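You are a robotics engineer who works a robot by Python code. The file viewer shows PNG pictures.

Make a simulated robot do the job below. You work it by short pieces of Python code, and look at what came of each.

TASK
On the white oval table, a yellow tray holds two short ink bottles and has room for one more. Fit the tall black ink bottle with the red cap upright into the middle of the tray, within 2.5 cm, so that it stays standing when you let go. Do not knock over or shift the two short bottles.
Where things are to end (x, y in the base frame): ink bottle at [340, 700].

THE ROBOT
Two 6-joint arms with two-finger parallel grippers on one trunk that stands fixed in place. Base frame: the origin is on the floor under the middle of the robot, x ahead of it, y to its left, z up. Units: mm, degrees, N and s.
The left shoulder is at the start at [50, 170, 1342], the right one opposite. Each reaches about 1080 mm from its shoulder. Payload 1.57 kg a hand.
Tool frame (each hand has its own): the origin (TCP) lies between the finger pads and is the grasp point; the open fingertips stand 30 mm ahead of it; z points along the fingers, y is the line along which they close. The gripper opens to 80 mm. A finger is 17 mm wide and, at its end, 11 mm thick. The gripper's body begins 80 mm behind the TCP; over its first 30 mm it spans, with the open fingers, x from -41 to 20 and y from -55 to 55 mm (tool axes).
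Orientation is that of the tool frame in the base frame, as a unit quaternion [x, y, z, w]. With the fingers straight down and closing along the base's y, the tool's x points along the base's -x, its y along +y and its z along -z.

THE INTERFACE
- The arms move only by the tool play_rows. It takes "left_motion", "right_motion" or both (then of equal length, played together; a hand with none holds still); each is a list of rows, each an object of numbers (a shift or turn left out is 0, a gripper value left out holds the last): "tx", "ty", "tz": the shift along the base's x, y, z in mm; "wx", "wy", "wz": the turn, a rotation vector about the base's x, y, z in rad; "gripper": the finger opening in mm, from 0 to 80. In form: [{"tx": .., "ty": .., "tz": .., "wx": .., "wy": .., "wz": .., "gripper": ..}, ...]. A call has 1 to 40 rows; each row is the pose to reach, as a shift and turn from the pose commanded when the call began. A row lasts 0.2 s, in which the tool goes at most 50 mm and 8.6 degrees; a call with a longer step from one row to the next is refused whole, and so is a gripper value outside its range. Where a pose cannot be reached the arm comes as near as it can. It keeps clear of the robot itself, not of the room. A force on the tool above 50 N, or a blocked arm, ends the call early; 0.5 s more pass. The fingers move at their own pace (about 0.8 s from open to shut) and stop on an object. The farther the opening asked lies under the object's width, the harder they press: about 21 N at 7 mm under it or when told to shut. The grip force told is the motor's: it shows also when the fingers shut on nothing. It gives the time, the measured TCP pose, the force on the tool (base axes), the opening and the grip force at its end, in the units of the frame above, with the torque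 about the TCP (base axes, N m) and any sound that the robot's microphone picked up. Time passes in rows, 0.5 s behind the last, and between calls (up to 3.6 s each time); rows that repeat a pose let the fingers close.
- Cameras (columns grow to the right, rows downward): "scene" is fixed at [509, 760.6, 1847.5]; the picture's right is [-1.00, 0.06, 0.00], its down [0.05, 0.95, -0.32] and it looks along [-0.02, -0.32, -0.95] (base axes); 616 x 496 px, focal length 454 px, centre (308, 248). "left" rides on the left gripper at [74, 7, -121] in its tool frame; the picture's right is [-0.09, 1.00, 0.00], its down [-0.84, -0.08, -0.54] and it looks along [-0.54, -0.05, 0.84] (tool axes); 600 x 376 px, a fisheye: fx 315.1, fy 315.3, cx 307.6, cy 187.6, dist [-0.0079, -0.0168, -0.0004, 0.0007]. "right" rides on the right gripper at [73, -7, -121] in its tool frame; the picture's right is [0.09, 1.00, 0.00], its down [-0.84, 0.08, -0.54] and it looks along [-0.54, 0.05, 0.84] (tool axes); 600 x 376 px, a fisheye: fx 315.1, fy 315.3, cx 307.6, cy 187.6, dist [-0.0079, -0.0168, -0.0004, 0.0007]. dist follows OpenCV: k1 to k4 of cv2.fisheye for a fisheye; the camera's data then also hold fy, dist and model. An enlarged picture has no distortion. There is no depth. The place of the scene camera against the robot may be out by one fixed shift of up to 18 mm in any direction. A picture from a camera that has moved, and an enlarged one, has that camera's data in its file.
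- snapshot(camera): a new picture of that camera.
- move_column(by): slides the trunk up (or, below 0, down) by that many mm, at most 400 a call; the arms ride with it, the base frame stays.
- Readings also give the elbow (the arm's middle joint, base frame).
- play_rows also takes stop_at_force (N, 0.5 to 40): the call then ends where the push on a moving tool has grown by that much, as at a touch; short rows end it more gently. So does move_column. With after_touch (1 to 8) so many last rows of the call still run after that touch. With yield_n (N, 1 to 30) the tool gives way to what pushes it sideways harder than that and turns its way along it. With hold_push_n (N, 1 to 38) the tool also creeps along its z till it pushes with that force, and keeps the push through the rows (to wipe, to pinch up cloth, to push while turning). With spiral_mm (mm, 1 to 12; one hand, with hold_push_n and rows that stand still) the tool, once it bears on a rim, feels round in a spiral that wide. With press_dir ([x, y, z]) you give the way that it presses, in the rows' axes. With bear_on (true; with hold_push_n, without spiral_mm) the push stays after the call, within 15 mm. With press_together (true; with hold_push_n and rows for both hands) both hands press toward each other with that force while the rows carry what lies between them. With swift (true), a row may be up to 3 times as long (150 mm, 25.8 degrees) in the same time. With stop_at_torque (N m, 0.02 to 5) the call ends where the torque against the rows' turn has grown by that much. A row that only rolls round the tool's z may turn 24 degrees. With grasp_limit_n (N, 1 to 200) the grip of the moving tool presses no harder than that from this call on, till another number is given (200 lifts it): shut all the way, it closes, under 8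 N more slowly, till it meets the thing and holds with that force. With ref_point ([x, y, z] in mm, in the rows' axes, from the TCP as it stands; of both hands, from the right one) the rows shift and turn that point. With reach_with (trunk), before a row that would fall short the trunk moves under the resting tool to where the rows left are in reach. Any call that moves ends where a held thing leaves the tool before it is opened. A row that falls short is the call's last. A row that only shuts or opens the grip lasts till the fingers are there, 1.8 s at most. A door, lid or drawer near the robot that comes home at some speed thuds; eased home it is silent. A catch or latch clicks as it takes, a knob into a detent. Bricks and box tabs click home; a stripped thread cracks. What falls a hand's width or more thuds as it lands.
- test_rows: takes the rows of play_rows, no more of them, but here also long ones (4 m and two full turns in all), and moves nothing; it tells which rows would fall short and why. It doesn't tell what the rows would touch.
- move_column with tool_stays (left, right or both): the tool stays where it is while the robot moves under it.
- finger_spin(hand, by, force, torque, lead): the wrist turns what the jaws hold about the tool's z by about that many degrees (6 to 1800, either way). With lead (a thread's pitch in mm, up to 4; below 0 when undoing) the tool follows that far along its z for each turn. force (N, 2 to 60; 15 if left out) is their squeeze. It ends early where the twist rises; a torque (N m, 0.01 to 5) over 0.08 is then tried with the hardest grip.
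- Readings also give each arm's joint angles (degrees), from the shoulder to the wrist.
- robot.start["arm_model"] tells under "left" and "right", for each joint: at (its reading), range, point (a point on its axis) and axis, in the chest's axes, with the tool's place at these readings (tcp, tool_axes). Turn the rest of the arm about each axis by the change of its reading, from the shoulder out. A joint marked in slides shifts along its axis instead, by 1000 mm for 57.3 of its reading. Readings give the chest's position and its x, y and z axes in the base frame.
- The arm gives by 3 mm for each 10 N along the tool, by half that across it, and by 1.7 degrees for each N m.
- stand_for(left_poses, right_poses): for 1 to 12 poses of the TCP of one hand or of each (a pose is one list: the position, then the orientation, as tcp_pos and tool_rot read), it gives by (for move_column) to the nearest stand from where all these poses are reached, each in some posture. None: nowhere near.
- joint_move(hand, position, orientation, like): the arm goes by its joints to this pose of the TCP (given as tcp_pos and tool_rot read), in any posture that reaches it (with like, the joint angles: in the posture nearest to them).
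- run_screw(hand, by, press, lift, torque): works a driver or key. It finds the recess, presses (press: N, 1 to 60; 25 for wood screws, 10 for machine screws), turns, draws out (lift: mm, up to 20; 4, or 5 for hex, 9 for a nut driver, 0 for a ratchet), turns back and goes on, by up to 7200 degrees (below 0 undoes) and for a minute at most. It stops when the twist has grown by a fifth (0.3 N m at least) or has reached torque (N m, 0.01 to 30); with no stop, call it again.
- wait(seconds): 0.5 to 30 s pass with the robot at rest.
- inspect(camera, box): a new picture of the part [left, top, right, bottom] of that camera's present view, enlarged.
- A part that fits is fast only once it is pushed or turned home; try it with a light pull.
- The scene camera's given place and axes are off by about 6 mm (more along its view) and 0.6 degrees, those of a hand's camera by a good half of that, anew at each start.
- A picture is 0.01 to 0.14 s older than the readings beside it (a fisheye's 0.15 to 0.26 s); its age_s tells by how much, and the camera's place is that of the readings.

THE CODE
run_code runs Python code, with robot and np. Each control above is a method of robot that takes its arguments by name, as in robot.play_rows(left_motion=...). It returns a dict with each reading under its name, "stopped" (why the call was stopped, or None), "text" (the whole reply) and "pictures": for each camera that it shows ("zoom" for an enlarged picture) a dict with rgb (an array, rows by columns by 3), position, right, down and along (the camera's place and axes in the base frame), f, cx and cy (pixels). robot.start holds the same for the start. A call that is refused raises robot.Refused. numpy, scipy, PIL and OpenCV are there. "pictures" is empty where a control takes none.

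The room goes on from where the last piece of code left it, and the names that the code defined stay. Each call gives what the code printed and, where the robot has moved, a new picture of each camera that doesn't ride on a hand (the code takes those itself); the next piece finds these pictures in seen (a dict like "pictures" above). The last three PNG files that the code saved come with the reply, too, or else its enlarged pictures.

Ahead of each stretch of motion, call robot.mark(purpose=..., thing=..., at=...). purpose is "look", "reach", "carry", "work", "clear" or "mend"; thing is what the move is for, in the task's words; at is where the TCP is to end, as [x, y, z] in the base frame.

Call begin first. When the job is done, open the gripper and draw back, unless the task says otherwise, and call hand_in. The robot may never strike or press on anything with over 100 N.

Request:
begin()

```text
The code runs in /workdir/runs/start0.
clock: 0.0
left_tcp_pos: [651.1, 170.7, 1120.7]
left_tool_rot: [0.0, 1.0, -0.001, 0.0]
left_wrist_force: [-0.1, -0.1, -0.3]
left_ft_torque: [0.01, 0.02, -0.01]
left_gripper_width: 79.8
left_grasp_force: 0.0
left_joint angles: [0.0, 0.0, 5.8, 5.6, 0.0, -89.9, 0.0]
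left_elbow: [551.4, 173.2, 1343.4]
right_tcp_pos: [783.1, 75.4, 1120.6]
right_tool_rot: [0.0, 1.0, -0.001, 0.0]
right_wrist_force: [0.8, -0.7, -0.5]
right_ft_torque: [0.01, -0.02, -0.01]
right_gripper_width: 79.8
right_grasp_force: 0.0
right_joint angles: [-18.5, 0.0, 11.6, 9.6, 0.0, -89.9, 18.5]
right_elbow: [685.8, 43.1, 1343.5]
trunk travel left (down, up): [-847.0, 123.0]
chest position: [1.6, 0.8, 1342.3]
chest axes: [[1.0, 0.0004, -0.0016], [-0.0004, 1.0, -0.0004], [0.0016, 0.0004, 1.0]]
at 0 s; pictures: scene
```

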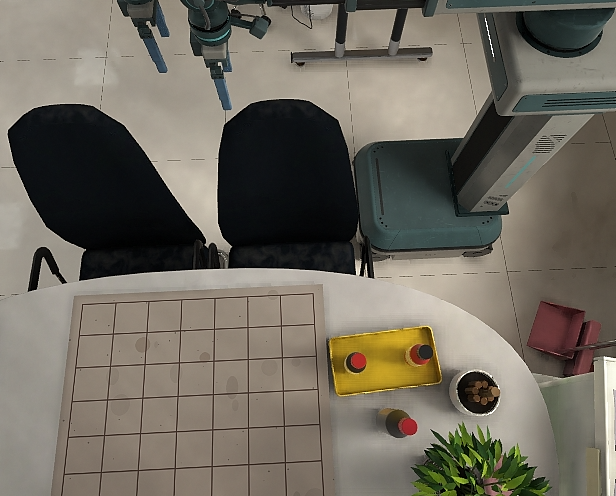

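```python
from PIL import Image
print({k:v for k,v in robot.start.items() if k not in('pictures','text')})
p=robot.start['pictures']['scene']
print({k:v for k,v in p.items() if k!='rgb'})
z=robot.inspect(camera='scene',box=[310,300,520,470])
Z=z['pictures']['zoom']
print({k:v for k,v in Z.items() if k!='rgb'},Z['rgb'].shape)
Image.fromarray(Z['rgb']).save('z1.png')
l=robot.snapshot(camera='left')
Image.fromarray(l['pictures']['left']['rgb']).save('l1.png')
Image.fromarray(p['rgb']).resize((1232,992),Image.LANCZOS).save('s.png')
```

```text
{'stopped': None, 'clock': 0.0, 'left_tcp_pos': [651.1, 170.7, 1120.7], 'left_tool_rot': [0.0, 1.0, -0.001, 0.0], 'left_wrist_force': [-0.1, -0.1, -0.3], 'left_ft_torque': [0.01, 0.02, -0.01], 'left_gripper_width': 79.8, 'left_grasp_force': 0.0, 'left_joint angles': [0.0, 0.0, 5.8, 5.6, 0.0, -89.9, 0.0], 'left_elbow': [551.4, 173.2, 1343.4], 'right_tcp_pos': [783.1, 75.4, 1120.6], 'right_tool_rot': [0.0, 1.0, -0.001, 0.0], 'right_wrist_force': [0.8, -0.7, -0.5], 'right_ft_torque': [0.01, -0.02, -0.01], 'right_gripper_width': 79.8, 'right_grasp_force': 0.0, 'right_joint angles': [-18.5, 0.0, 11.6, 9.6, 0.0, -89.9, 18.5], 'right_elbow': [685.8, 43.1, 1343.5], 'trunk travel left (down, up)': [-847.0, 123.0], 'chest position': [1.6, 0.8, 1342.3], 'chest axes': [[1.0, 0.0004, -0.0016], [-0.0004, 1.0, -0.0004], [0.0016, 0.0004, 1.0]], 'arm_model': {'left': {'at': [0.02, 0.0, 5.83, 5.6, 0.04, -89.89, -0.03], 'range': [[-107.0, 107.0], [0.0, 0.0], [0.0, 14.0], [0.0, 14.0], [-164.0, 164.0], [-115.0, 115.0], [-172.0, 172.0]], 'point': [[48.1, 169.5, -109.1], [47.9, 169.5, 0.9], [429.7, 169.6, 1.5], [547.5, 169.6, 1.7], [547.5, 169.6, 1.7], [647.5, 169.7, 1.8], [647.7, 169.6, -63.2]], 'axis': [[-0.0016, -0.0004, 1.0], [0.0, 0.0, 0.0], [1.0, 0.0003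, 0.0016], [1.0, 0.0003, 0.0016], [-1.0, -0.0003, -0.0016], [0.0003, -1.0, 0.0003], [-0.0034, 0.0003, 1.0]], 'slides': [False, False, True, True, False, False, False], 'tcp': [648.2, 169.6, -218.2], 'tool_axes': [[-1.0, 0.0003, -0.0034], [0.0003, 1.0, -0.0003], [0.0034, -0.0003, -1.0]]}, 'right': {'at': [-18.45, 0.01, 11.64, 9.62, -0.04, -89.86, 18.45], 'range': [[-107.0, 107.0], [0.0, 0.0], [0.0, 14.0], [0.0, 14.0], [-164.0, 164.0], [-115.0, 115.0], [-172.0, 172.0]], 'point': [[48.1, -170.5, -109.3], [47.9, -170.5, 0.7], [506.3, -17.6, 1.5], [684.5, 41.9, 1.8], [684.5, 41.9, 1.8], [779.4, 73.6, 2.0], [779.7, 73.6, -63.0]], 'axis': [[0.0016, 0.0004, -1.0], [0.0, 0.0, 0.0], [0.9486, 0.3165, 0.0016], [0.9486, 0.3165, 0.0016], [0.9486, 0.3165, 0.0016], [0.3165, -0.9486, 0.0009], [0.0041, 0.0004, -1.0]], 'slides': [False, False, True, True, False, False, False], 'tcp': [780.3, 73.6, -218.0], 'tool_axes': [[-1.0, 0.0, -0.0041], [0.0, 1.0, 0.0004], [0.0041, 0.0004, -1.0]]}}}
{'position': array([ 509. ,  760.6, 1847.5]), 'right': array([-0.9985,  0.0553,  0.    ]), 'down': array([ 0.0525,  0.9468, -0.3174]), 'along': array([-0.0176, -0.3169, -0.9483]), 'f': 454.4, 'cx': 308.0, 'cy': 248.0, 'age_s': 0.075}
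{'position': array([ 509. ,  760.6, 1847.5]), 'right': array([-0.9985,  0.0553,  0.    ]), 'down': array([ 0.0525,  0.9468, -0.3174]), 'along': array([-0.0176, -0.3169, -0.9483]), 'f': 1325.8, 'cx': -4.2, 'cy': -151.7, 'age_s': 0.075} (496, 616, 3)
at 0 s; pictures: z1.png, l1.png, s.png
```

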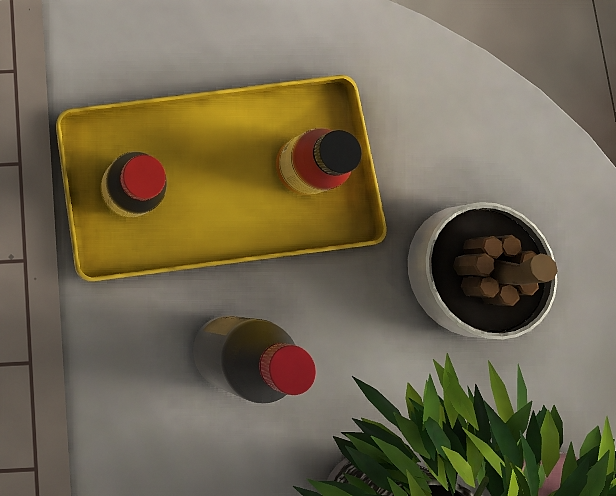

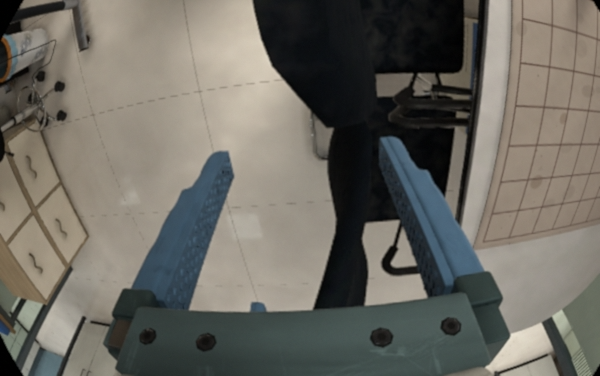

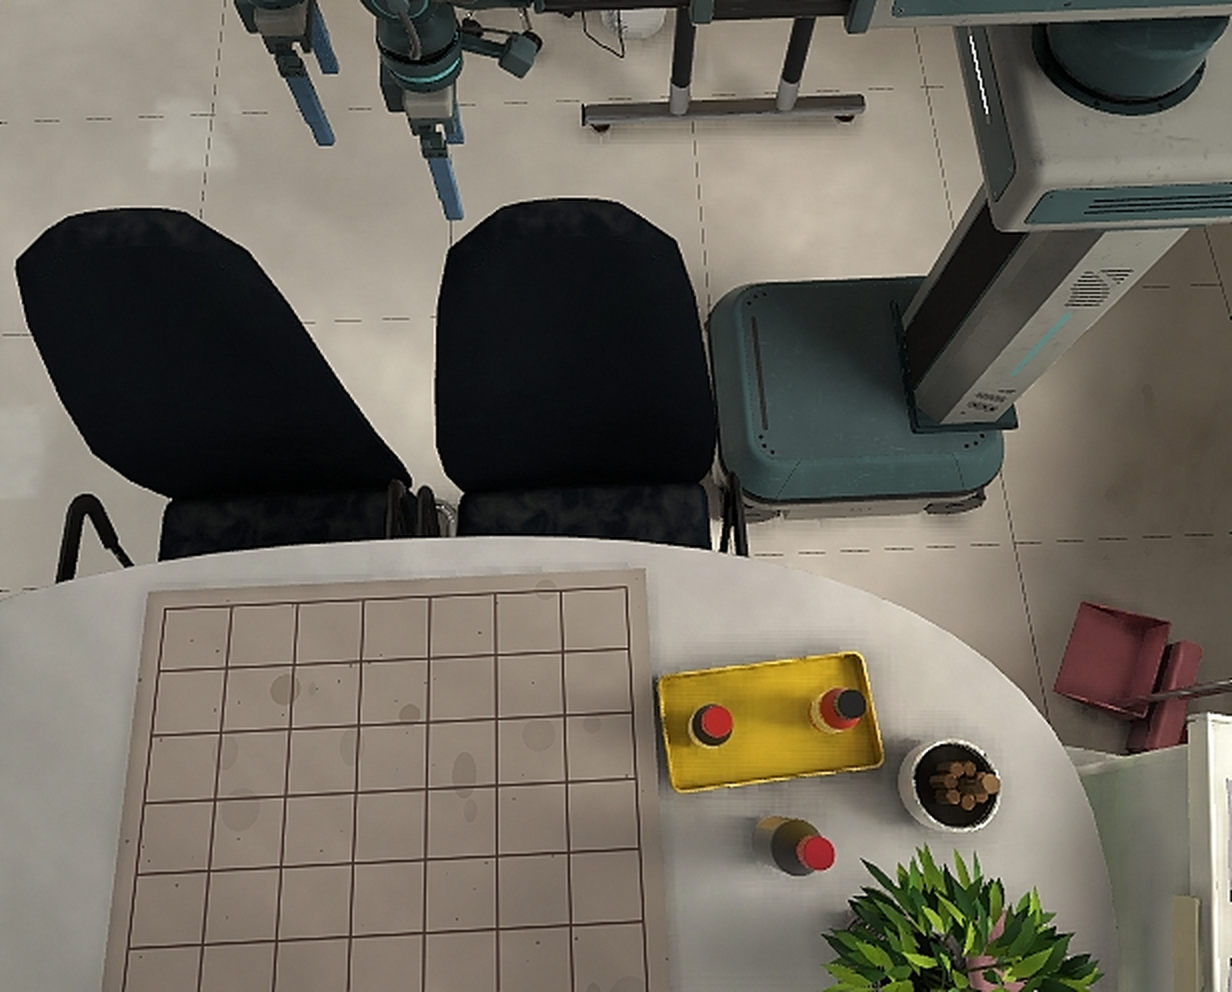

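```python
import cv2
r=robot.snapshot(camera='right')
L0=l['pictures']['left'];R0=r['pictures']['right'];S0=p
for P in (L0,R0): print({k:v for k,v in P.items() if k!='rgb'})
Image.fromarray(R0['rgb']).resize((1200,752),Image.LANCZOS).save('r1.png')
Image.fromarray(L0['rgb']).resize((1200,752),Image.LANCZOS).save('l1.png')
z=robot.inspect(camera='scene',box=[365,390,435,450])
Zb=z['pictures']['zoom']
print({k:v for k,v in Zb.items() if k!='rgb'},Zb['rgb'].shape)
Image.fromarray(Zb['rgb']).save('z2.png')
print(robot.start['text'])
```

```text
{'position': array([ 578. ,  177.3, 1240.6]), 'right': array([ 0.0915,  0.9958, -0.0021]), 'down': array([ 0.8366, -0.0757,  0.5424]), 'along': array([ 0.54  , -0.0514, -0.8401]), 'f': 315.1, 'cx': 307.6, 'cy': 187.6, 'fy': 315.3, 'dist': array([-0.0079, -0.0168, -0.0004,  0.0007]), 'model': 'fisheye', 'age_s': 0.156}
{'position': array([ 711.5,   68.2, 1241.5]), 'right': array([-9.310e-02,  9.956e-01, -9.000e-04]), 'down': array([0.8367, 0.0787, 0.542 ]), 'along': array([ 0.5397,  0.0498, -0.8404]), 'f': 315.1, 'cx': 307.6, 'cy': 187.6, 'fy': 315.3, 'dist': array([-0.0079, -0.0168, -0.0004,  0.0007]), 'model': 'fisheye', 'age_s': 0.229}
{'position': array([ 509. ,  760.6, 1847.5]), 'right': array([-0.9985,  0.0553,  0.    ]), 'down': array([ 0.0525,  0.9468, -0.3174]), 'along': array([-0.0176, -0.3169, -0.9483]), 'f': 3756.3, 'cx': -452.5, 'cy': -1173.9, 'age_s': 0.075} (496, 616, 3)
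clock: 0.0
left_tcp_pos: [651.1, 170.7, 1120.7]
left_tool_rot: [0.0, 1.0, -0.001, 0.0]
left_wrist_force: [-0.1, -0.1, -0.3]
left_ft_torque: [0.01, 0.02, -0.01]
left_gripper_width: 79.8
left_grasp_force: 0.0
left_joint angles: [0.0, 0.0, 5.8, 5.6, 0.0, -89.9, 0.0]
left_elbow: [551.4, 173.2, 1343.4]
right_tcp_pos: [783.1, 75.4, 1120.6]
right_tool_rot: [0.0, 1.0, -0.001, 0.0]
right_wrist_force: [0.8, -0.7, -0.5]
right_ft_torque: [0.01, -0.02, -0.01]
right_gripper_width: 79.8
right_grasp_force: 0.0
right_joint angles: [-18.5, 0.0, 11.6, 9.6, 0.0, -89.9, 18.5]
right_elbow: [685.8, 43.1, 1343.5]
trunk travel left (down, up): [-847.0, 123.0]
chest position: [1.6, 0.8, 1342.3]
chest axes: [[1.0, 0.0004, -0.0016], [-0.0004, 1.0, -0.0004], [0.0016, 0.0004, 1.0]]
at 0 s; pictures: r1.png, l1.png, z2.png
```

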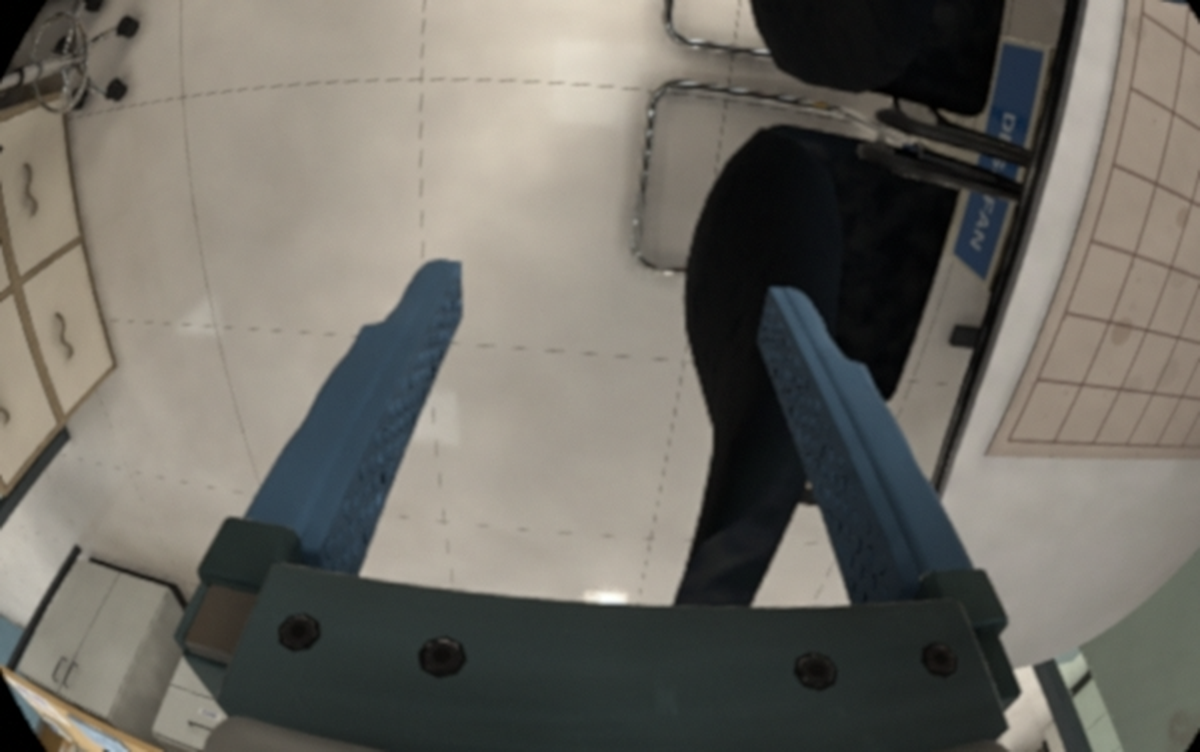

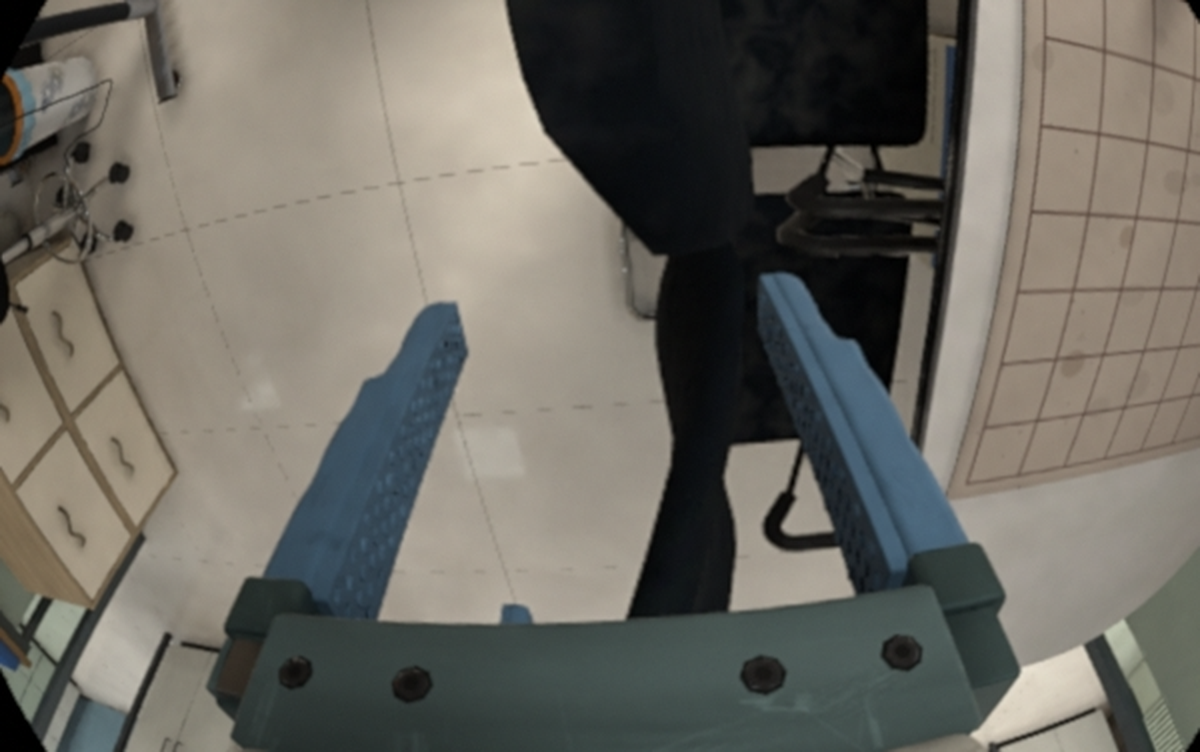

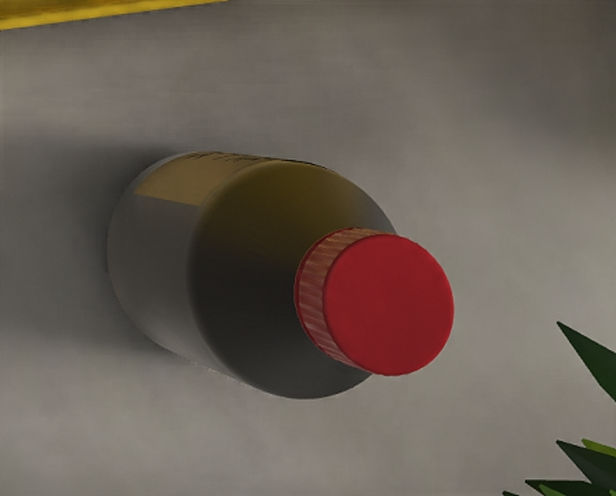

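```python
def ray(P,u,v):
    if P.get('model')=='fisheye':
        K=np.array([[P['f'],0,P['cx']],[0,P['fy'],P['cy']],[0,0,1]])
        x,y=cv2.fisheye.undistortPoints(np.array([[[u,v]]],float),K,np.array(P['dist'],float)).ravel()
    else:
        x=(u-P['cx'])/P['f'];y=(v-P['cy'])/P['f']
    d=np.array(P['along'])+x*np.array(P['right'])+y*np.array(P['down'])
    return np.array(P['position'],float),d/np.linalg.norm(d)
def proj(P,X):
    d=np.array(X,float)-P['position']
    x,y,zz=d@P['right'],d@P['down'],d@P['along']
    if P.get('model')=='fisheye':
        r=np.hypot(x,y);th=np.arctan2(r,zz);k=P['dist']
        td=th*(1+k[0]*th**2+k[1]*th**4+k[2]*th**6+k[3]*th**8)
        return np.array([P['cx']+P['f']*td*x/r,P['cy']+P['fy']*td*y/r])
    return np.array([P['cx']+P['f']*x/zz,P['cy']+P['f']*y/zz])
def tri(rs):
    A=np.zeros((3,3));b=np.zeros(3)
    for o,d in rs:
        M=np.eye(3)-np.outer(d,d);A+=M;b+=M@o
    X=np.linalg.solve(A,b)
    return X,[round(float(np.linalg.norm(np.cross(X-o,d))),1) for o,d in rs]
def atz(P,u,v,z):
    o,d=ray(P,u,v);return o+d*(z-o[2])/d[2]
s=[(148,592),(165,609),(232,606),(298,603),(364,600),(430,597),(496,593),(562,590)]
a=[(947,497),(968,483),(985,427),(1002,364),(1019,292),(1032,211),(1042,126),(1046,38)]
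b=[(987,455),(1008,441),(1038,380),(1066,313),(1092,240),(1115,165),(1132,89),(1143,14)]
h=lambda q:((q[0]+.5)/2-.5,(q[1]+.5)/2-.5)
for i in range(8):
    X,e=tri([ray(S0,*h(s[i])),ray(L0,*h(a[i])),ray(R0,*h(b[i]))]);X2,e2=tri([ray(L0,*h(a[i])),ray(R0,*h(b[i]))])
    print(X.round(1),e,X2.round(1),e2)
for zz in (740,780,820,860):
    print(zz,'tray',atz(Z,221,177,zz+20).round(),'bottle base',atz(Zb,210,255,zz).round())
for zz in range(860,1060,20):
    print(zz,'cap',atz(Zb,388,305,zz).round(1), np.linalg.norm(atz(Zb,322,305,zz)-atz(Zb,454,305,zz)).round(1))
```

```text
[1053.   495.9  797. ] [5.5, 0.7, 5.7] [1068.4  507.3  784.3] [1.4, 1.4]
[1032.9  516.9  797.4] [7.5, 2.2, 6.2] [1049.   529.1  784.6] [0.1, 0.1]
[955.7 517.6 796.9] [8.3, 2.4, 6.0] [965.9 525.  789.6] [0.7, 0.7]
[879.7 518.3 796. ] [9.1, 3.5, 5.6] [886.7 522.2 792.4] [0.4, 0.4]
[802.9 519.4 795. ] [9.4, 4.4, 5.1] [808.5 521.7 793.4] [0.1, 0.1]
[726.  520.6 793.5] [9.9, 4.3, 5.7] [731.1 521.3 793.7] [1.0, 1.0]
[649.3 521.  792.9] [11.0, 5.0, 6.2] [654.9 521.9 793. ] [0.8, 0.8]
[572.2 522.4 790.6] [11.9, 5.9, 6.2] [578.5 521.  793.2] [0.7, 0.7]
740 tray [325. 684. 760.] bottle base [329. 816. 740.]
780 tray [331. 686. 800.] bottle base [336. 814. 780.]
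820 tray [338. 689. 840.] bottle base [342. 812. 820.]
860 tray [345. 692. 880.] bottle base [349. 810. 860.]
860 cap [306.3 823.4 860. ] 32.3
880 cap [310.4 822.1 880. ] 31.7
900 cap [314.5 820.8 900. ] 31.0
920 cap [318.6 819.6 920. ] 30.4
940 cap [322.7 818.3 940. ] 29.7
960 cap [326.8 817.  960. ] 29.1
980 cap [330.9 815.8 980. ] 28.4
1000 cap [ 335.   814.5 1000. ] 27.7
1020 cap [ 339.1  813.2 1020. ] 27.1
1040 cap [ 343.2  811.9 1040. ] 26.4
at 0 s; pictures: none, as the robot has not moved
```

```python
for sp in [(450,248),(508,205),(565,198),(436,330)]:
    for lp in [(545,130),(655,252),(520,65),(735,245)]:
        X,e=tri([ray(S0,*h(sp)),ray(L0,*h(lp))]);print(sp,lp,X.round(),e)
for zz in (900,950,1000,1050): print(zz,atz(S0,*h((565,198)),zz).round(),atz(S0,*h((185,210)),zz).round(),atz(S0,*h((248,250)),zz).round())
from scipy.spatial.transform import Rotation as Rot
q0=Rot.from_quat([0,1,0,0])
for yaw in (0,45,66):
    q=(Rot.from_euler('z',yaw,degrees=True)*q0).as_quat().tolist()
    print(robot.stand_for(left_poses=[[345,825,1010]+q])['text'])
print(robot.test_rows(left_motion=[dict(tx=-230,ty=490,wz=0.7),dict(tx=-306,ty=654,tz=-40,wz=0.8),dict(tx=-306,ty=654,tz=-110,wz=0.8)])['text'])
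z=robot.inspect(camera='scene',box=[370,366,560,496]);Zp=z['pictures']['zoom']
Image.fromarray(Zp['rgb']).save('z3.png')
z=robot.inspect(camera='scene',box=[322,310,448,412]);Zt=z['pictures']['zoom']
Image.fromarray(Zt['rgb']).save('z4.png')
```

```text
(450, 248) (545, 130) [651. 136. 926.] [18.9, 18.9]
(450, 248) (655, 252) [ 663.  186. 1008.] [7.5, 7.5]
(450, 248) (520, 65) [632. 138. 943.] [36.3, 36.3]
(450, 248) (735, 245) [ 654.  211. 1042.] [3.4, 3.4]
(508, 205) (545, 130) [ 603.  151. 1029.] [11.7, 11.7]
(508, 205) (655, 252) [ 608.  190. 1099.] [26.4, 26.4]
(508, 205) (520, 65) [ 592.  142. 1012.] [0.3, 0.3]
(508, 205) (735, 245) [ 604.  204. 1113.] [23.5, 23.5]
(565, 198) (545, 130) [ 568.  165. 1071.] [40.2, 40.2]
(565, 198) (655, 252) [ 570.  200. 1141.] [49.3, 49.3]
(565, 198) (520, 65) [ 560.  147. 1031.] [30.5, 30.5]
(565, 198) (735, 245) [ 569.  208. 1145.] [47.0, 47.0]
(436, 330) (545, 130) [704. 105. 681.] [28.9, 28.9]
(436, 330) (655, 252) [715. 193. 855.] [16.5, 16.5]
(436, 330) (520, 65) [666. 117. 736.] [59.6, 59.6]
(436, 330) (735, 245) [697. 233. 917.] [9.2, 9.2]
900 [533.  52. 900.] [1000.   44.  900.] [919. 106. 900.]
950 [532.  90. 950.] [974.  82. 950.] [897. 140. 950.]
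1000 [ 531.  127. 1000.] [ 949.  120. 1000.] [ 876.  175. 1000.]
1050 [ 530.  164. 1050.] [ 923.  157. 1050.] [ 854.  209. 1050.]
by: None
by: None
by: None
left hand would fall short: row 2, 3 (row 2: the arm can't take that pose from this posture; short by 182.0 mm and 5.0 degrees; no clear posture reaches the last pose from here; with reach_with the robot looks for a place from which the rows are in reach)
at 0 s; pictures: scene, z3.png, z4.png
```

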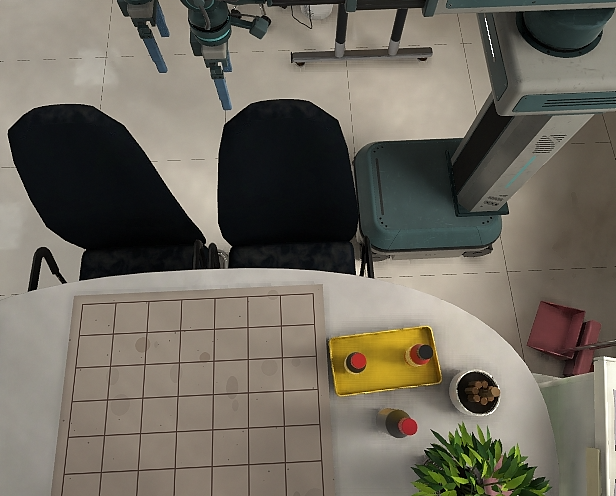

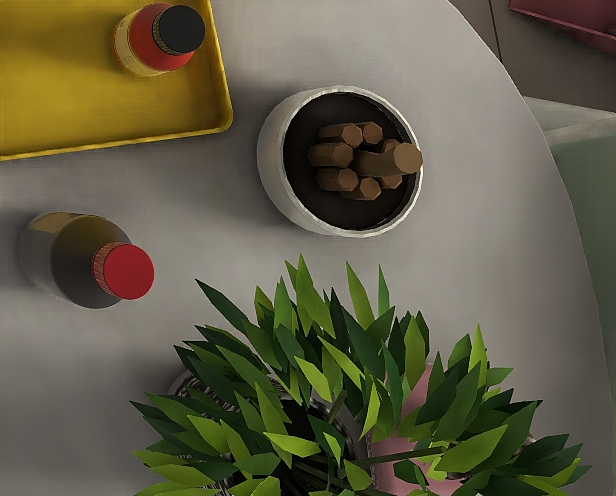

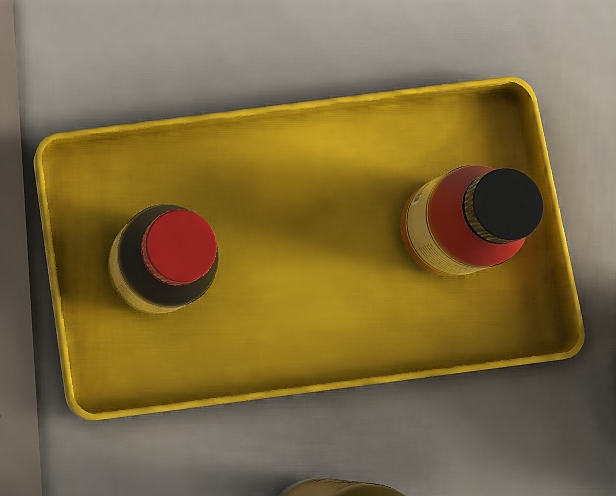

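```python
p0=np.array(robot.start['left_tcp_pos'])
def T(X,yaw=0,**k):
    d=np.array(X)-p0
    return robot.test_rows(left_motion=[dict(tx=d[0],ty=d[1],tz=d[2],wz=np.radians(yaw))],**k)['text']
for X in ([345,825,1120.7],[340,700,1120.7],[345,825,1100],[345,825,1080],[345,825,1010],[340,700,1010],[651,171,1010]):
    for yaw in (0,66):
        print(X,yaw,T(X,yaw))
for X in ([345,825,1120.7],[340,700,1120.7],[651,171,1010],[651,171,1020.7],[345,825,1020.7],[345,825,1000.7]):
    print(X,robot.stand_for(left_poses=[X+[0,1,0,0]])['text'])
```

```text
[345, 825, 1120.7] 0 every row is in reach
[345, 825, 1120.7] 66 every row is in reach
[340, 700, 1120.7] 0 every row is in reach
[340, 700, 1120.7] 66 every row is in reach
[345, 825, 1100] 0 left hand would fall short: row 1 (row 1: the arm can't take that pose from this posture; short by 628.0 mm and 0.0 degrees; no clear posture reaches the last pose from here; with reach_with the robot looks for a place from which the rows are in reach)
[345, 825, 1100] 66 left hand would fall short: row 1 (row 1: the arm can't take that pose from this posture; short by 628.0 mm and 57.0 degrees; no clear posture reaches the last pose from here; with reach_with the robot looks for a place from which the rows are in reach)
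[345, 825, 1080] 0 left hand would fall short: row 1 (row 1: the arm can't take that pose from this posture; short by 675.0 mm and 0.0 degrees; no clear posture reaches the last pose from here; with reach_with the robot looks for a place from which the rows are in reach)
[345, 825, 1080] 66 left hand would fall short: row 1 (row 1: the arm can't take that pose from this posture; short by 675.0 mm and 61.0 degrees; no clear posture reaches the last pose from here; with reach_with the robot looks for a place from which the rows are in reach)
[345, 825, 1010] 0 left hand would fall short: row 1 (row 1: the arm can't take that pose from this posture; short by 719.0 mm and 0.0 degrees; no clear posture reaches the last pose from here; with reach_with the robot looks for a place from which the rows are in reach)
[345, 825, 1010] 66 left hand would fall short: row 1 (row 1: the arm can't take that pose from this posture; short by 719.0 mm and 65.0 degrees; no clear posture reaches the last pose from here; with reach_with the robot looks for a place from which the rows are in reach)
[340, 700, 1010] 0 left hand would fall short: row 1 (row 1: the arm can't take that pose from this posture; short by 612.0 mm and 0.0 degrees; no clear posture reaches the last pose from here; with reach_with the robot looks for a place from which the rows are in reach)
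[340, 700, 1010] 66 left hand would fall short: row 1 (row 1: the arm can't take that pose from this posture; short by 612.0 mm and 65.0 degrees; no clear posture reaches the last pose from here; with reach_with the robot looks for a place from which the rows are in reach)
[651, 171, 1010] 0 left hand would fall short: row 1 (row 1: the arm can't take that pose from this posture; short by 110.0 mm and 0.0 degrees; no clear posture reaches the last pose from here; with reach_with the robot looks for a place from which the rows are in reach)
[651, 171, 1010] 66 left hand would fall short: row 1 (row 1: the arm can't take that pose from this posture; short by 110.0 mm and 66.0 degrees; no clear posture reaches the last pose from here; with reach_with the robot looks for a place from which the rows are in reach)
[345, 825, 1120.7] by: None
[340, 700, 1120.7] by: None
[651, 171, 1010] by: None
[651, 171, 1020.7] by: None
[345, 825, 1020.7] by: None
[345, 825, 1000.7] by: None
at 0 s; pictures: scene
```

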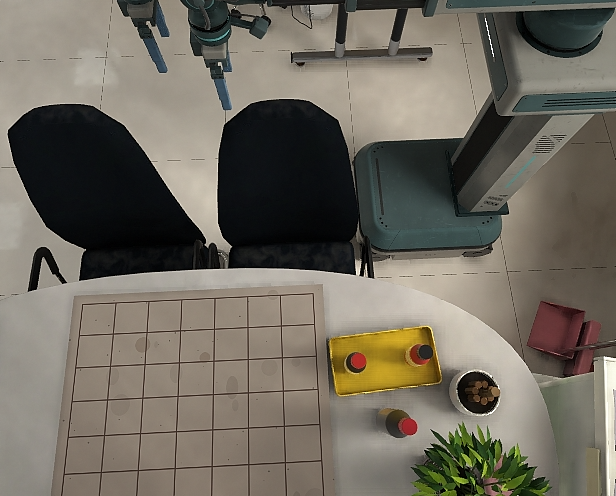

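```python
def ease(t): return 0.5-0.5*np.cos(np.pi*t)
goal=np.array([415,685,p0[2]]);ctrl=np.array([610,400,p0[2]])
N=19;rows=[]
for i in range(1,N+1):
    t=ease(i/N);X=(1-t)**2*p0+2*t*(1-t)*ctrl+t*t*goal;d=X-p0
    rows.append(dict(tx=d[0],ty=d[1],tz=0,wz=np.radians(45)*t,gripper=80-22*t))
print(max(np.hypot(rows[i]['tx']-rows[i-1]['tx'],rows[i]['ty']-rows[i-1]['ty']) for i in range(1,N)))
tt=robot.test_rows(left_motion=rows)['text'];print(tt)
if 'every row' in tt:
    robot.mark(purpose='reach',thing='tall black ink bottle',at=goal.tolist())
    o=robot.play_rows(left_motion=rows);print(o['text'])
    L1=robot.snapshot(camera='left')['pictures']['left']
    Image.fromarray(L1['rgb']).resize((1200,752),Image.LANCZOS).save('l2.png')
```

```text
47.65435380205392
every row is in reach
clock: 2.4
left_tcp_pos: [602.2, 342.1, 1120.3]
left_tool_rot: [-0.139, 0.99, 0.0, 0.002]
left_wrist_force: [0.8, 0.3, -0.1]
left_ft_torque: [-0.04, 0.03, -0.04]
left_gripper_width: 72.3
left_grasp_force: 0.1
left_joint angles: [17.3, 0.0, 5.1, 4.9, 0.0, -89.7, -1.4]
left_elbow: [505.0, 311.4, 1341.5]
left hand out of reach, approached as far as the arm can: row 8 (row 8: the arm can't take that pose from this posture; short by 10.0 mm and 1.0 degrees)
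right_tcp_pos: [783.2, 75.6, 1120.7]
right_tool_rot: [0.0, 1.0, -0.002, -0.001]
right_wrist_force: [0.0, 0.4, 0.3]
right_ft_torque: [-0.04, -0.01, -0.02]
right_gripper_width: 79.8
right_grasp_force: 0.1
right_joint angles: [-18.5, 0.0, 11.7, 9.6, 0.0, -89.9, 18.4]
right_elbow: [685.8, 43.1, 1343.5]
left joints allow a turn about the tool's z of: [170.0, -170.0]
trunk travel left (down, up): [-847.0, 123.0]
chest position: [1.5, 1.2, 1342.3]
chest axes: [[1.0, 0.0001, -0.0015], [-0.0001, 1.0, -0.0007], [0.0015, 0.0007, 1.0]]
at 2 s; pictures: scene, l2.png
```

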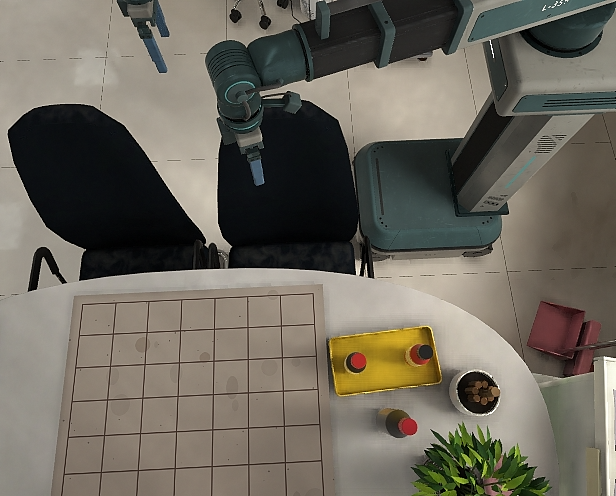

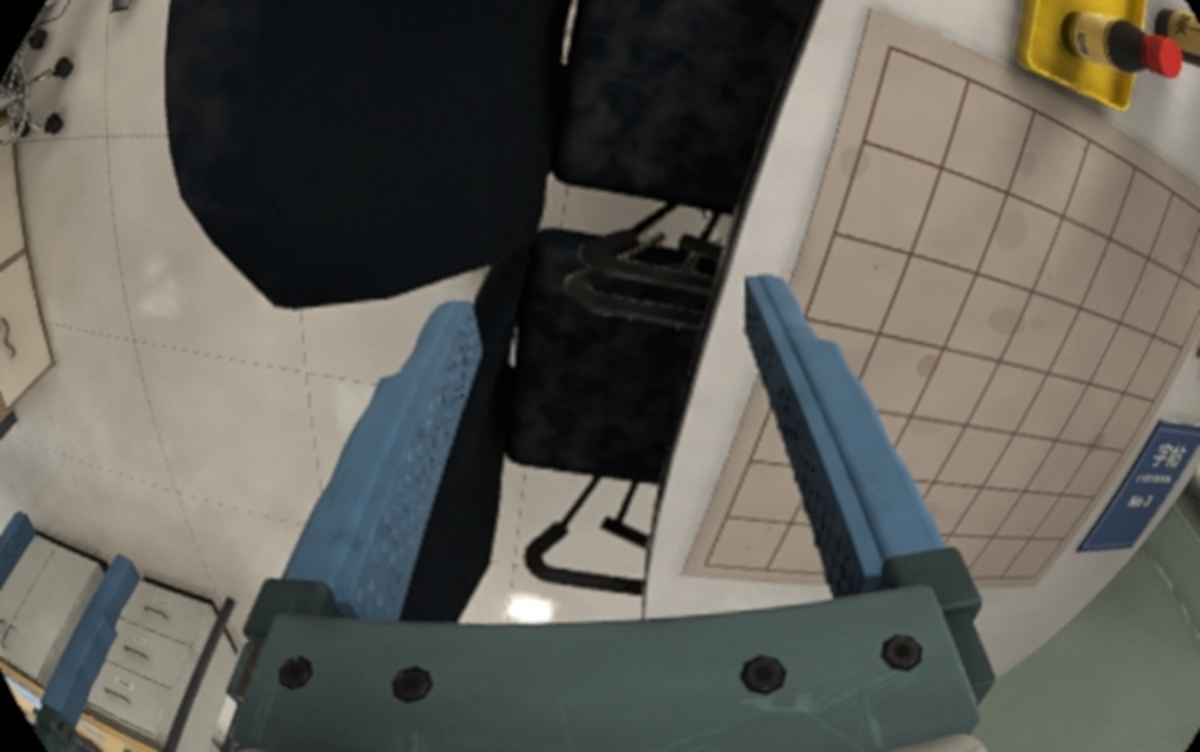

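```python
p1=np.array(o['left_tcp_pos'])
for dx,dy,w in ((0,0,0),(-20,45,4),(-90,190,15),(-187,343,29),(-257,483,29)):
  for tz in (-8,-5,-3,-2,-1,0,1,2,3,5,8):
    print(dx,dy,tz,robot.test_rows(left_motion=[dict(tx=dx,ty=dy,tz=tz,wz=np.radians(w))])['text'][:130])
X,e=tri([ray(L0,*h((655,252))),ray(L1,*h((277,305)))]);print(X,e)
X,e=tri([ray(L0,*h((545,130))),ray(L1,*h((182,195)))]);print(X,e)
```

```text
0 0 -8 left hand would fall short: row 1 (row 1: the arm can't take that pose from this posture; short by 9.0 mm and 0.0 degrees; no clea
0 0 -5 left hand would fall short: row 1 (row 1: the arm can't take that pose from this posture; short by 6.0 mm and 0.0 degrees; no clea
0 0 -3 left hand would fall short: row 1 (row 1: the arm can't take that pose from this posture; short by 4.0 mm and 0.0 degrees; no clea
0 0 -2 every row is in reach
0 0 -1 every row is in reach
0 0 0 every row is in reach
0 0 1 every row is in reach
0 0 2 every row is in reach
0 0 3 every row is in reach
0 0 5 left hand would fall short: row 1 (row 1: the arm can't take that pose from this posture; short by 4.0 mm and 0.0 degrees; no clea
0 0 8 left hand would fall short: row 1 (row 1: the arm can't take that pose from this posture; short by 7.0 mm and 0.0 degrees; no clea
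-20 45 -8 left hand would fall short: row 1 (row 1: the arm can't take that pose from this posture; short by 38.0 mm and 3.0 degrees; no cle
-20 45 -5 left hand would fall short: row 1 (row 1: the arm can't take that pose from this posture; short by 36.0 mm and 3.0 degrees; no cle
-20 45 -3 left hand would fall short: row 1 (row 1: the arm can't take that pose from this posture; short by 13.0 mm and 1.0 degrees; no cle
-20 45 -2 every row is in reach
-20 45 -1 every row is in reach
-20 45 0 every row is in reach
-20 45 1 every row is in reach
-20 45 2 every row is in reach
-20 45 3 left hand would fall short: row 1 (row 1: the arm can't take that pose from this posture; short by 13.0 mm and 1.0 degrees; anothe
-20 45 5 left hand would fall short: row 1 (row 1: the arm can't take that pose from this posture; short by 25.0 mm and 2.0 degrees; no cle
-20 45 8 left hand would fall short: row 1 (row 1: the arm can't take that pose from this posture; short by 38.0 mm and 3.0 degrees; no cle
-90 190 -8 left hand would fall short: row 1 (row 1: the arm can't take that pose from this posture; short by 158.0 mm and 11.0 degrees; no c
-90 190 -5 left hand would fall short: row 1 (row 1: the arm can't take that pose from this posture; short by 137.0 mm and 10.0 degrees; no c
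-90 190 -3 left hand would fall short: row 1 (row 1: the arm can't take that pose from this posture; short by 117.0 mm and 8.0 degrees; no cl
-90 190 -2 left hand would fall short: row 1 (row 1: the arm can't take that pose from this posture; short by 106.0 mm and 8.0 degrees; no cl
-90 190 -1 left hand would fall short: row 1 (row 1: the arm can't take that pose from this posture; short by 72.0 mm and 5.0 degrees; no cle
-90 190 0 left hand would fall short: row 1 (row 1: the arm can't take that pose from this posture; short by 30.0 mm and 2.0 degrees; no cle
-90 190 1 every row is in reach
-90 190 2 every row is in reach
-90 190 3 every row is in reach
-90 190 5 every row is in reach
-90 190 8 left hand would fall short: row 1 (row 1: the arm can't take that pose from this posture; short by 137.0 mm and 10.0 degrees; no c
-187 343 -8 left hand would fall short: row 1 (row 1: the arm can't take that pose from this posture; short by 305.0 mm and 23.0 degrees; no c
-187 343 -5 left hand would fall short: row 1 (row 1: the arm can't take that pose from this posture; short by 282.0 mm and 21.0 degrees; no c
-187 343 -3 left hand would fall short: row 1 (row 1: the arm can't take that pose from this posture; short by 269.0 mm and 20.0 degrees; no c
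-187 343 -2 left hand would fall short: row 1 (row 1: the arm can't take that pose from this posture; short by 257.0 mm and 19.0 degrees; no c
-187 343 -1 left hand would fall short: row 1 (row 1: the arm can't take that pose from this posture; short by 193.0 mm and 15.0 degrees; no c
-187 343 0 left hand would fall short: row 1 (row 1: the arm can't take that pose from this posture; short by 182.0 mm and 14.0 degrees; no c
-187 343 1 left hand would fall short: row 1 (row 1: the arm can't take that pose from this posture; short by 158.0 mm and 12.0 degrees; no c
-187 343 2 every row is in reach
-187 343 3 every row is in reach
-187 343 5 every row is in reach
-187 343 8 left hand would fall short: row 1 (row 1: the arm can't take that pose from this posture; short by 110.0 mm and 8.0 degrees; no cl
-257 483 -8 left hand would fall short: row 1 (row 1: the arm can't take that pose from this posture; short by 436.0 mm and 23.0 degrees; no c
-257 483 -5 left hand would fall short: row 1 (row 1: the arm can't take that pose from this posture; short by 424.0 mm and 22.0 degrees; no c
-257 483 -3 left hand would fall short: row 1 (row 1: the arm can't take that pose from this posture; short by 411.0 mm and 22.0 degrees; no c
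-257 483 -2 left hand would fall short: row 1 (row 1: the arm can't take that pose from this posture; short by 384.0 mm and 20.0 degrees; no c
-257 483 -1 left hand would fall short: row 1 (row 1: the arm can't take that pose from this posture; short by 346.0 mm and 19.0 degrees; no c
-257 483 0 left hand would fall short: row 1 (row 1: the arm can't take that pose from this posture; short by 334.0 mm and 18.0 degrees; no c
-257 483 1 left hand would fall short: row 1 (row 1: the arm can't take that pose from this posture; short by 322.0 mm and 17.0 degrees; no c
-257 483 2 every row is in reach
-257 483 3 every row is in reach
-257 483 5 every row is in reach
-257 483 8 left hand would fall short: row 1 (row 1: the arm can't take that pose from this posture; short by 175.0 mm and 9.0 degrees; no cl
[680.84178595 184.81055404 986.48740834] [1.2, 1.2]
[ 618.45466962  147.26618513 1008.84319903] [0.5, 0.5]
at 2 s; pictures: scene
```

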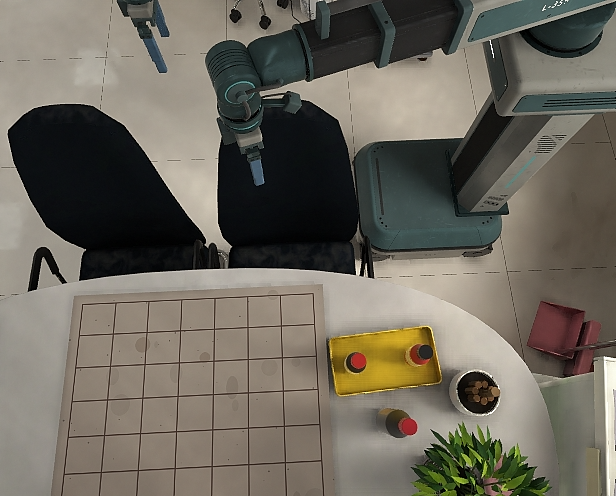

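```python
def band(dx,dy,w,zs=np.arange(-8,8.1,0.5)):
    ok=[tz for tz in zs if 'every row' in robot.test_rows(left_motion=[dict(tx=float(dx),ty=float(dy),tz=float(tz),wz=float(np.radians(w)))])['text']]
    return (min(ok),max(ok)) if ok else None
d=goal-p1
fr=[0.02,.25,.5,.75,1]
B=[band(d[0]*f,d[1]*f,29*f) for f in fr];print(B)
zc=[np.mean(b) for b in B]
N=15;rows=[]
for i in range(1,N+1):
    t=ease(i/N)
    rows.append(dict(tx=d[0]*t,ty=d[1]*t,tz=float(np.interp(t,fr,zc)),wz=np.radians(29)*t,gripper=58))
tt=robot.test_rows(left_motion=rows)['text'];print(tt)
if 'every row' in tt:
    robot.mark(purpose='reach',thing='tall black ink bottle',at=goal.tolist())
    o=robot.play_rows(left_motion=rows);print(o['text'])
    L2=robot.snapshot(camera='left')['pictures']['left']
    Image.fromarray(L2['rgb']).resize((1200,752),Image.LANCZOS).save('l3.png')
```

```text
[(np.float64(-1.5), np.float64(3.0)), (np.float64(-1.5), np.float64(3.0)), (np.float64(-0.5), np.float64(4.0)), (np.float64(1.0), np.float64(5.5)), (np.float64(1.5), np.float64(5.0))]
every row is in reach
clock: 6.0
left_tcp_pos: [414.1, 684.8, 1120.6]
left_tool_rot: [-0.382, 0.924, -0.001, 0.002]
left_wrist_force: [0.3, -0.7, 0.6]
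left_ft_torque: [0.01, -0.02, -0.01]
left_gripper_width: 58.0
left_grasp_force: 0.1
left_joint angles: [54.7, 0.0, 6.6, 6.4, 0.2, -89.8, -9.8]
left_elbow: [354.3, 601.6, 1343.6]
right_tcp_pos: [783.3, 75.8, 1120.8]
right_tool_rot: [0.0, 1.0, -0.002, -0.001]
right_wrist_force: [-0.4, -0.1, -0.1]
right_ft_torque: [0.01, -0.03, -0.03]
right_gripper_width: 79.8
right_grasp_force: 0.1
right_joint angles: [-18.4, 0.0, 11.7, 9.6, 0.0, -89.9, 18.4]
right_elbow: [687.0, 42.1, 1342.0]
left joints allow a turn about the tool's z of: [160.0, -180.0]
trunk travel left (down, up): [-847.0, 123.0]
chest position: [1.9, 1.8, 1342.3]
chest axes: [[1.0, 0.0, -0.0013], [0.0, 1.0, -0.0012], [0.0013, 0.0012, 1.0]]
at 6 s; pictures: scene, l3.png
```

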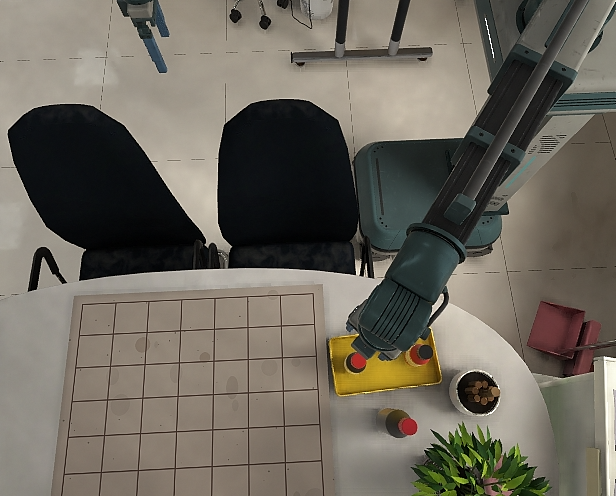

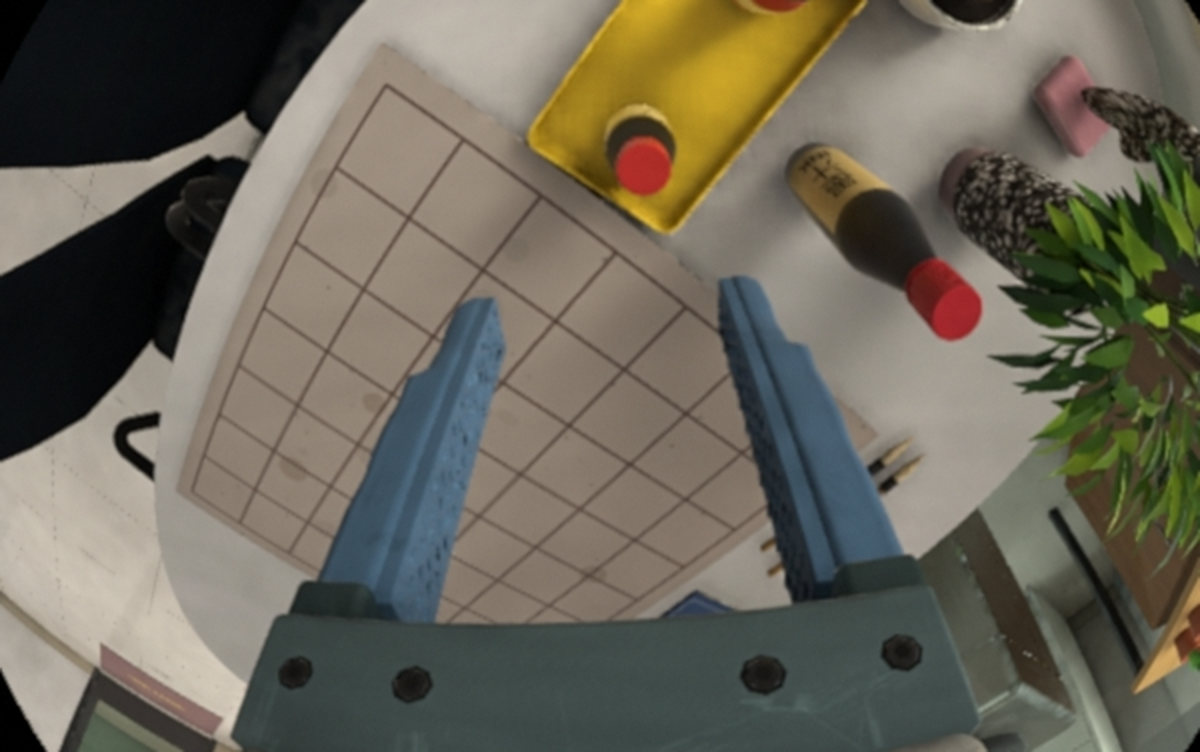

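```python
Za=robot.inspect(camera='left',box=[375,60,515,185])['pictures']['zoom']
Image.fromarray(Za['rgb']).save('a.png');print({k:v for k,v in Za.items() if k!='rgb'},Za['rgb'].shape)
Zl=robot.inspect(camera='left',box=[455,50,600,250])['pictures']['zoom']
Image.fromarray(Zl['rgb']).resize((Zl['rgb'].shape[1]*2,Zl['rgb'].shape[0]*2),Image.LANCZOS).save('b.png');print({k:v for k,v in Zl.items() if k!='rgb'},Zl['rgb'].shape)
# mat points
pts=[((627,587),(890,47),(386,85)),((562,590),(865,141),(337,168)),((496,593),(836,234),(297,242)),((430,597),(805,317),(265,309)),((165,609),(706,566),(191,492)),((630,649),(969,81),(462,141)),((633,714),(1035,112),(539,198)),((636,783),(1089,141),(615,254))]
for s_,a_,b_ in pts:
    X,e=tri([ray(L1,*h(a_)),ray(L2,*h(b_))]);print(X.round(1),e,(X-atz(S0,*h(s_),X[2])).round(1))
X,e=tri([ray(L1,*h((1170,58))),ray(L2,*h((643,168)))]);print('short cap',X.round(1),e,(X-atz(Z,143,176,X[2])).round(1))
X,e=tri([ray(Zb,388,305),ray(L2,*h((956,312)))]);print('cap',X,e)
```

```text
{'position': array([ 357.7,  637.2, 1241.3]), 'right': array([-0.6389,  0.7693, -0.0023]), 'down': array([0.6437, 0.5363, 0.5459]), 'along': array([ 0.4213,  0.3473, -0.8378]), 'f': 955.9, 'cx': -207.8, 'cy': 552.2, 'age_s': 0.188} (600, 600, 3)
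{'position': array([ 357.7,  637.2, 1241.3]), 'right': array([-0.6389,  0.7693, -0.0023]), 'down': array([0.6437, 0.5363, 0.5459]), 'along': array([ 0.4213,  0.3473, -0.8378]), 'f': 549.8, 'cx': -280.2, 'cy': 423.0, 'age_s': 0.188} (600, 600, 3)
[500.3 532.  778.6] [1.0, 1.0] [17.3 13.5  0. ]
[579.1 533.4 779.3] [1.3, 1.3] [18.2 15.4 -0. ]
[659.  533.8 778.6] [0.5, 0.5] [19.  16.7  0. ]
[739.3 533.6 777.2] [2.0, 2.0] [20.1 16.3  0. ]
[1058.1  532.2  781.9] [0.5, 0.5] [25.9 16.7  0. ]
[501.7 606.8 780.1] [0.9, 0.9] [17.8 13.7  0. ]
[501.7 680.2 781.4] [1.1, 1.1] [16.8 12.5 -0. ]
[501.5 754.7 779.4] [1.1, 1.1] [15.4 11.7 -0. ]
short cap [414.5 702.9 900.9] [0.4, 0.4] [12. 13.  0.]
cap [ 345.54010168  811.55542512 1033.98115293] [3.6, 3.6]
at 6 s; pictures: a.png, b.png
```

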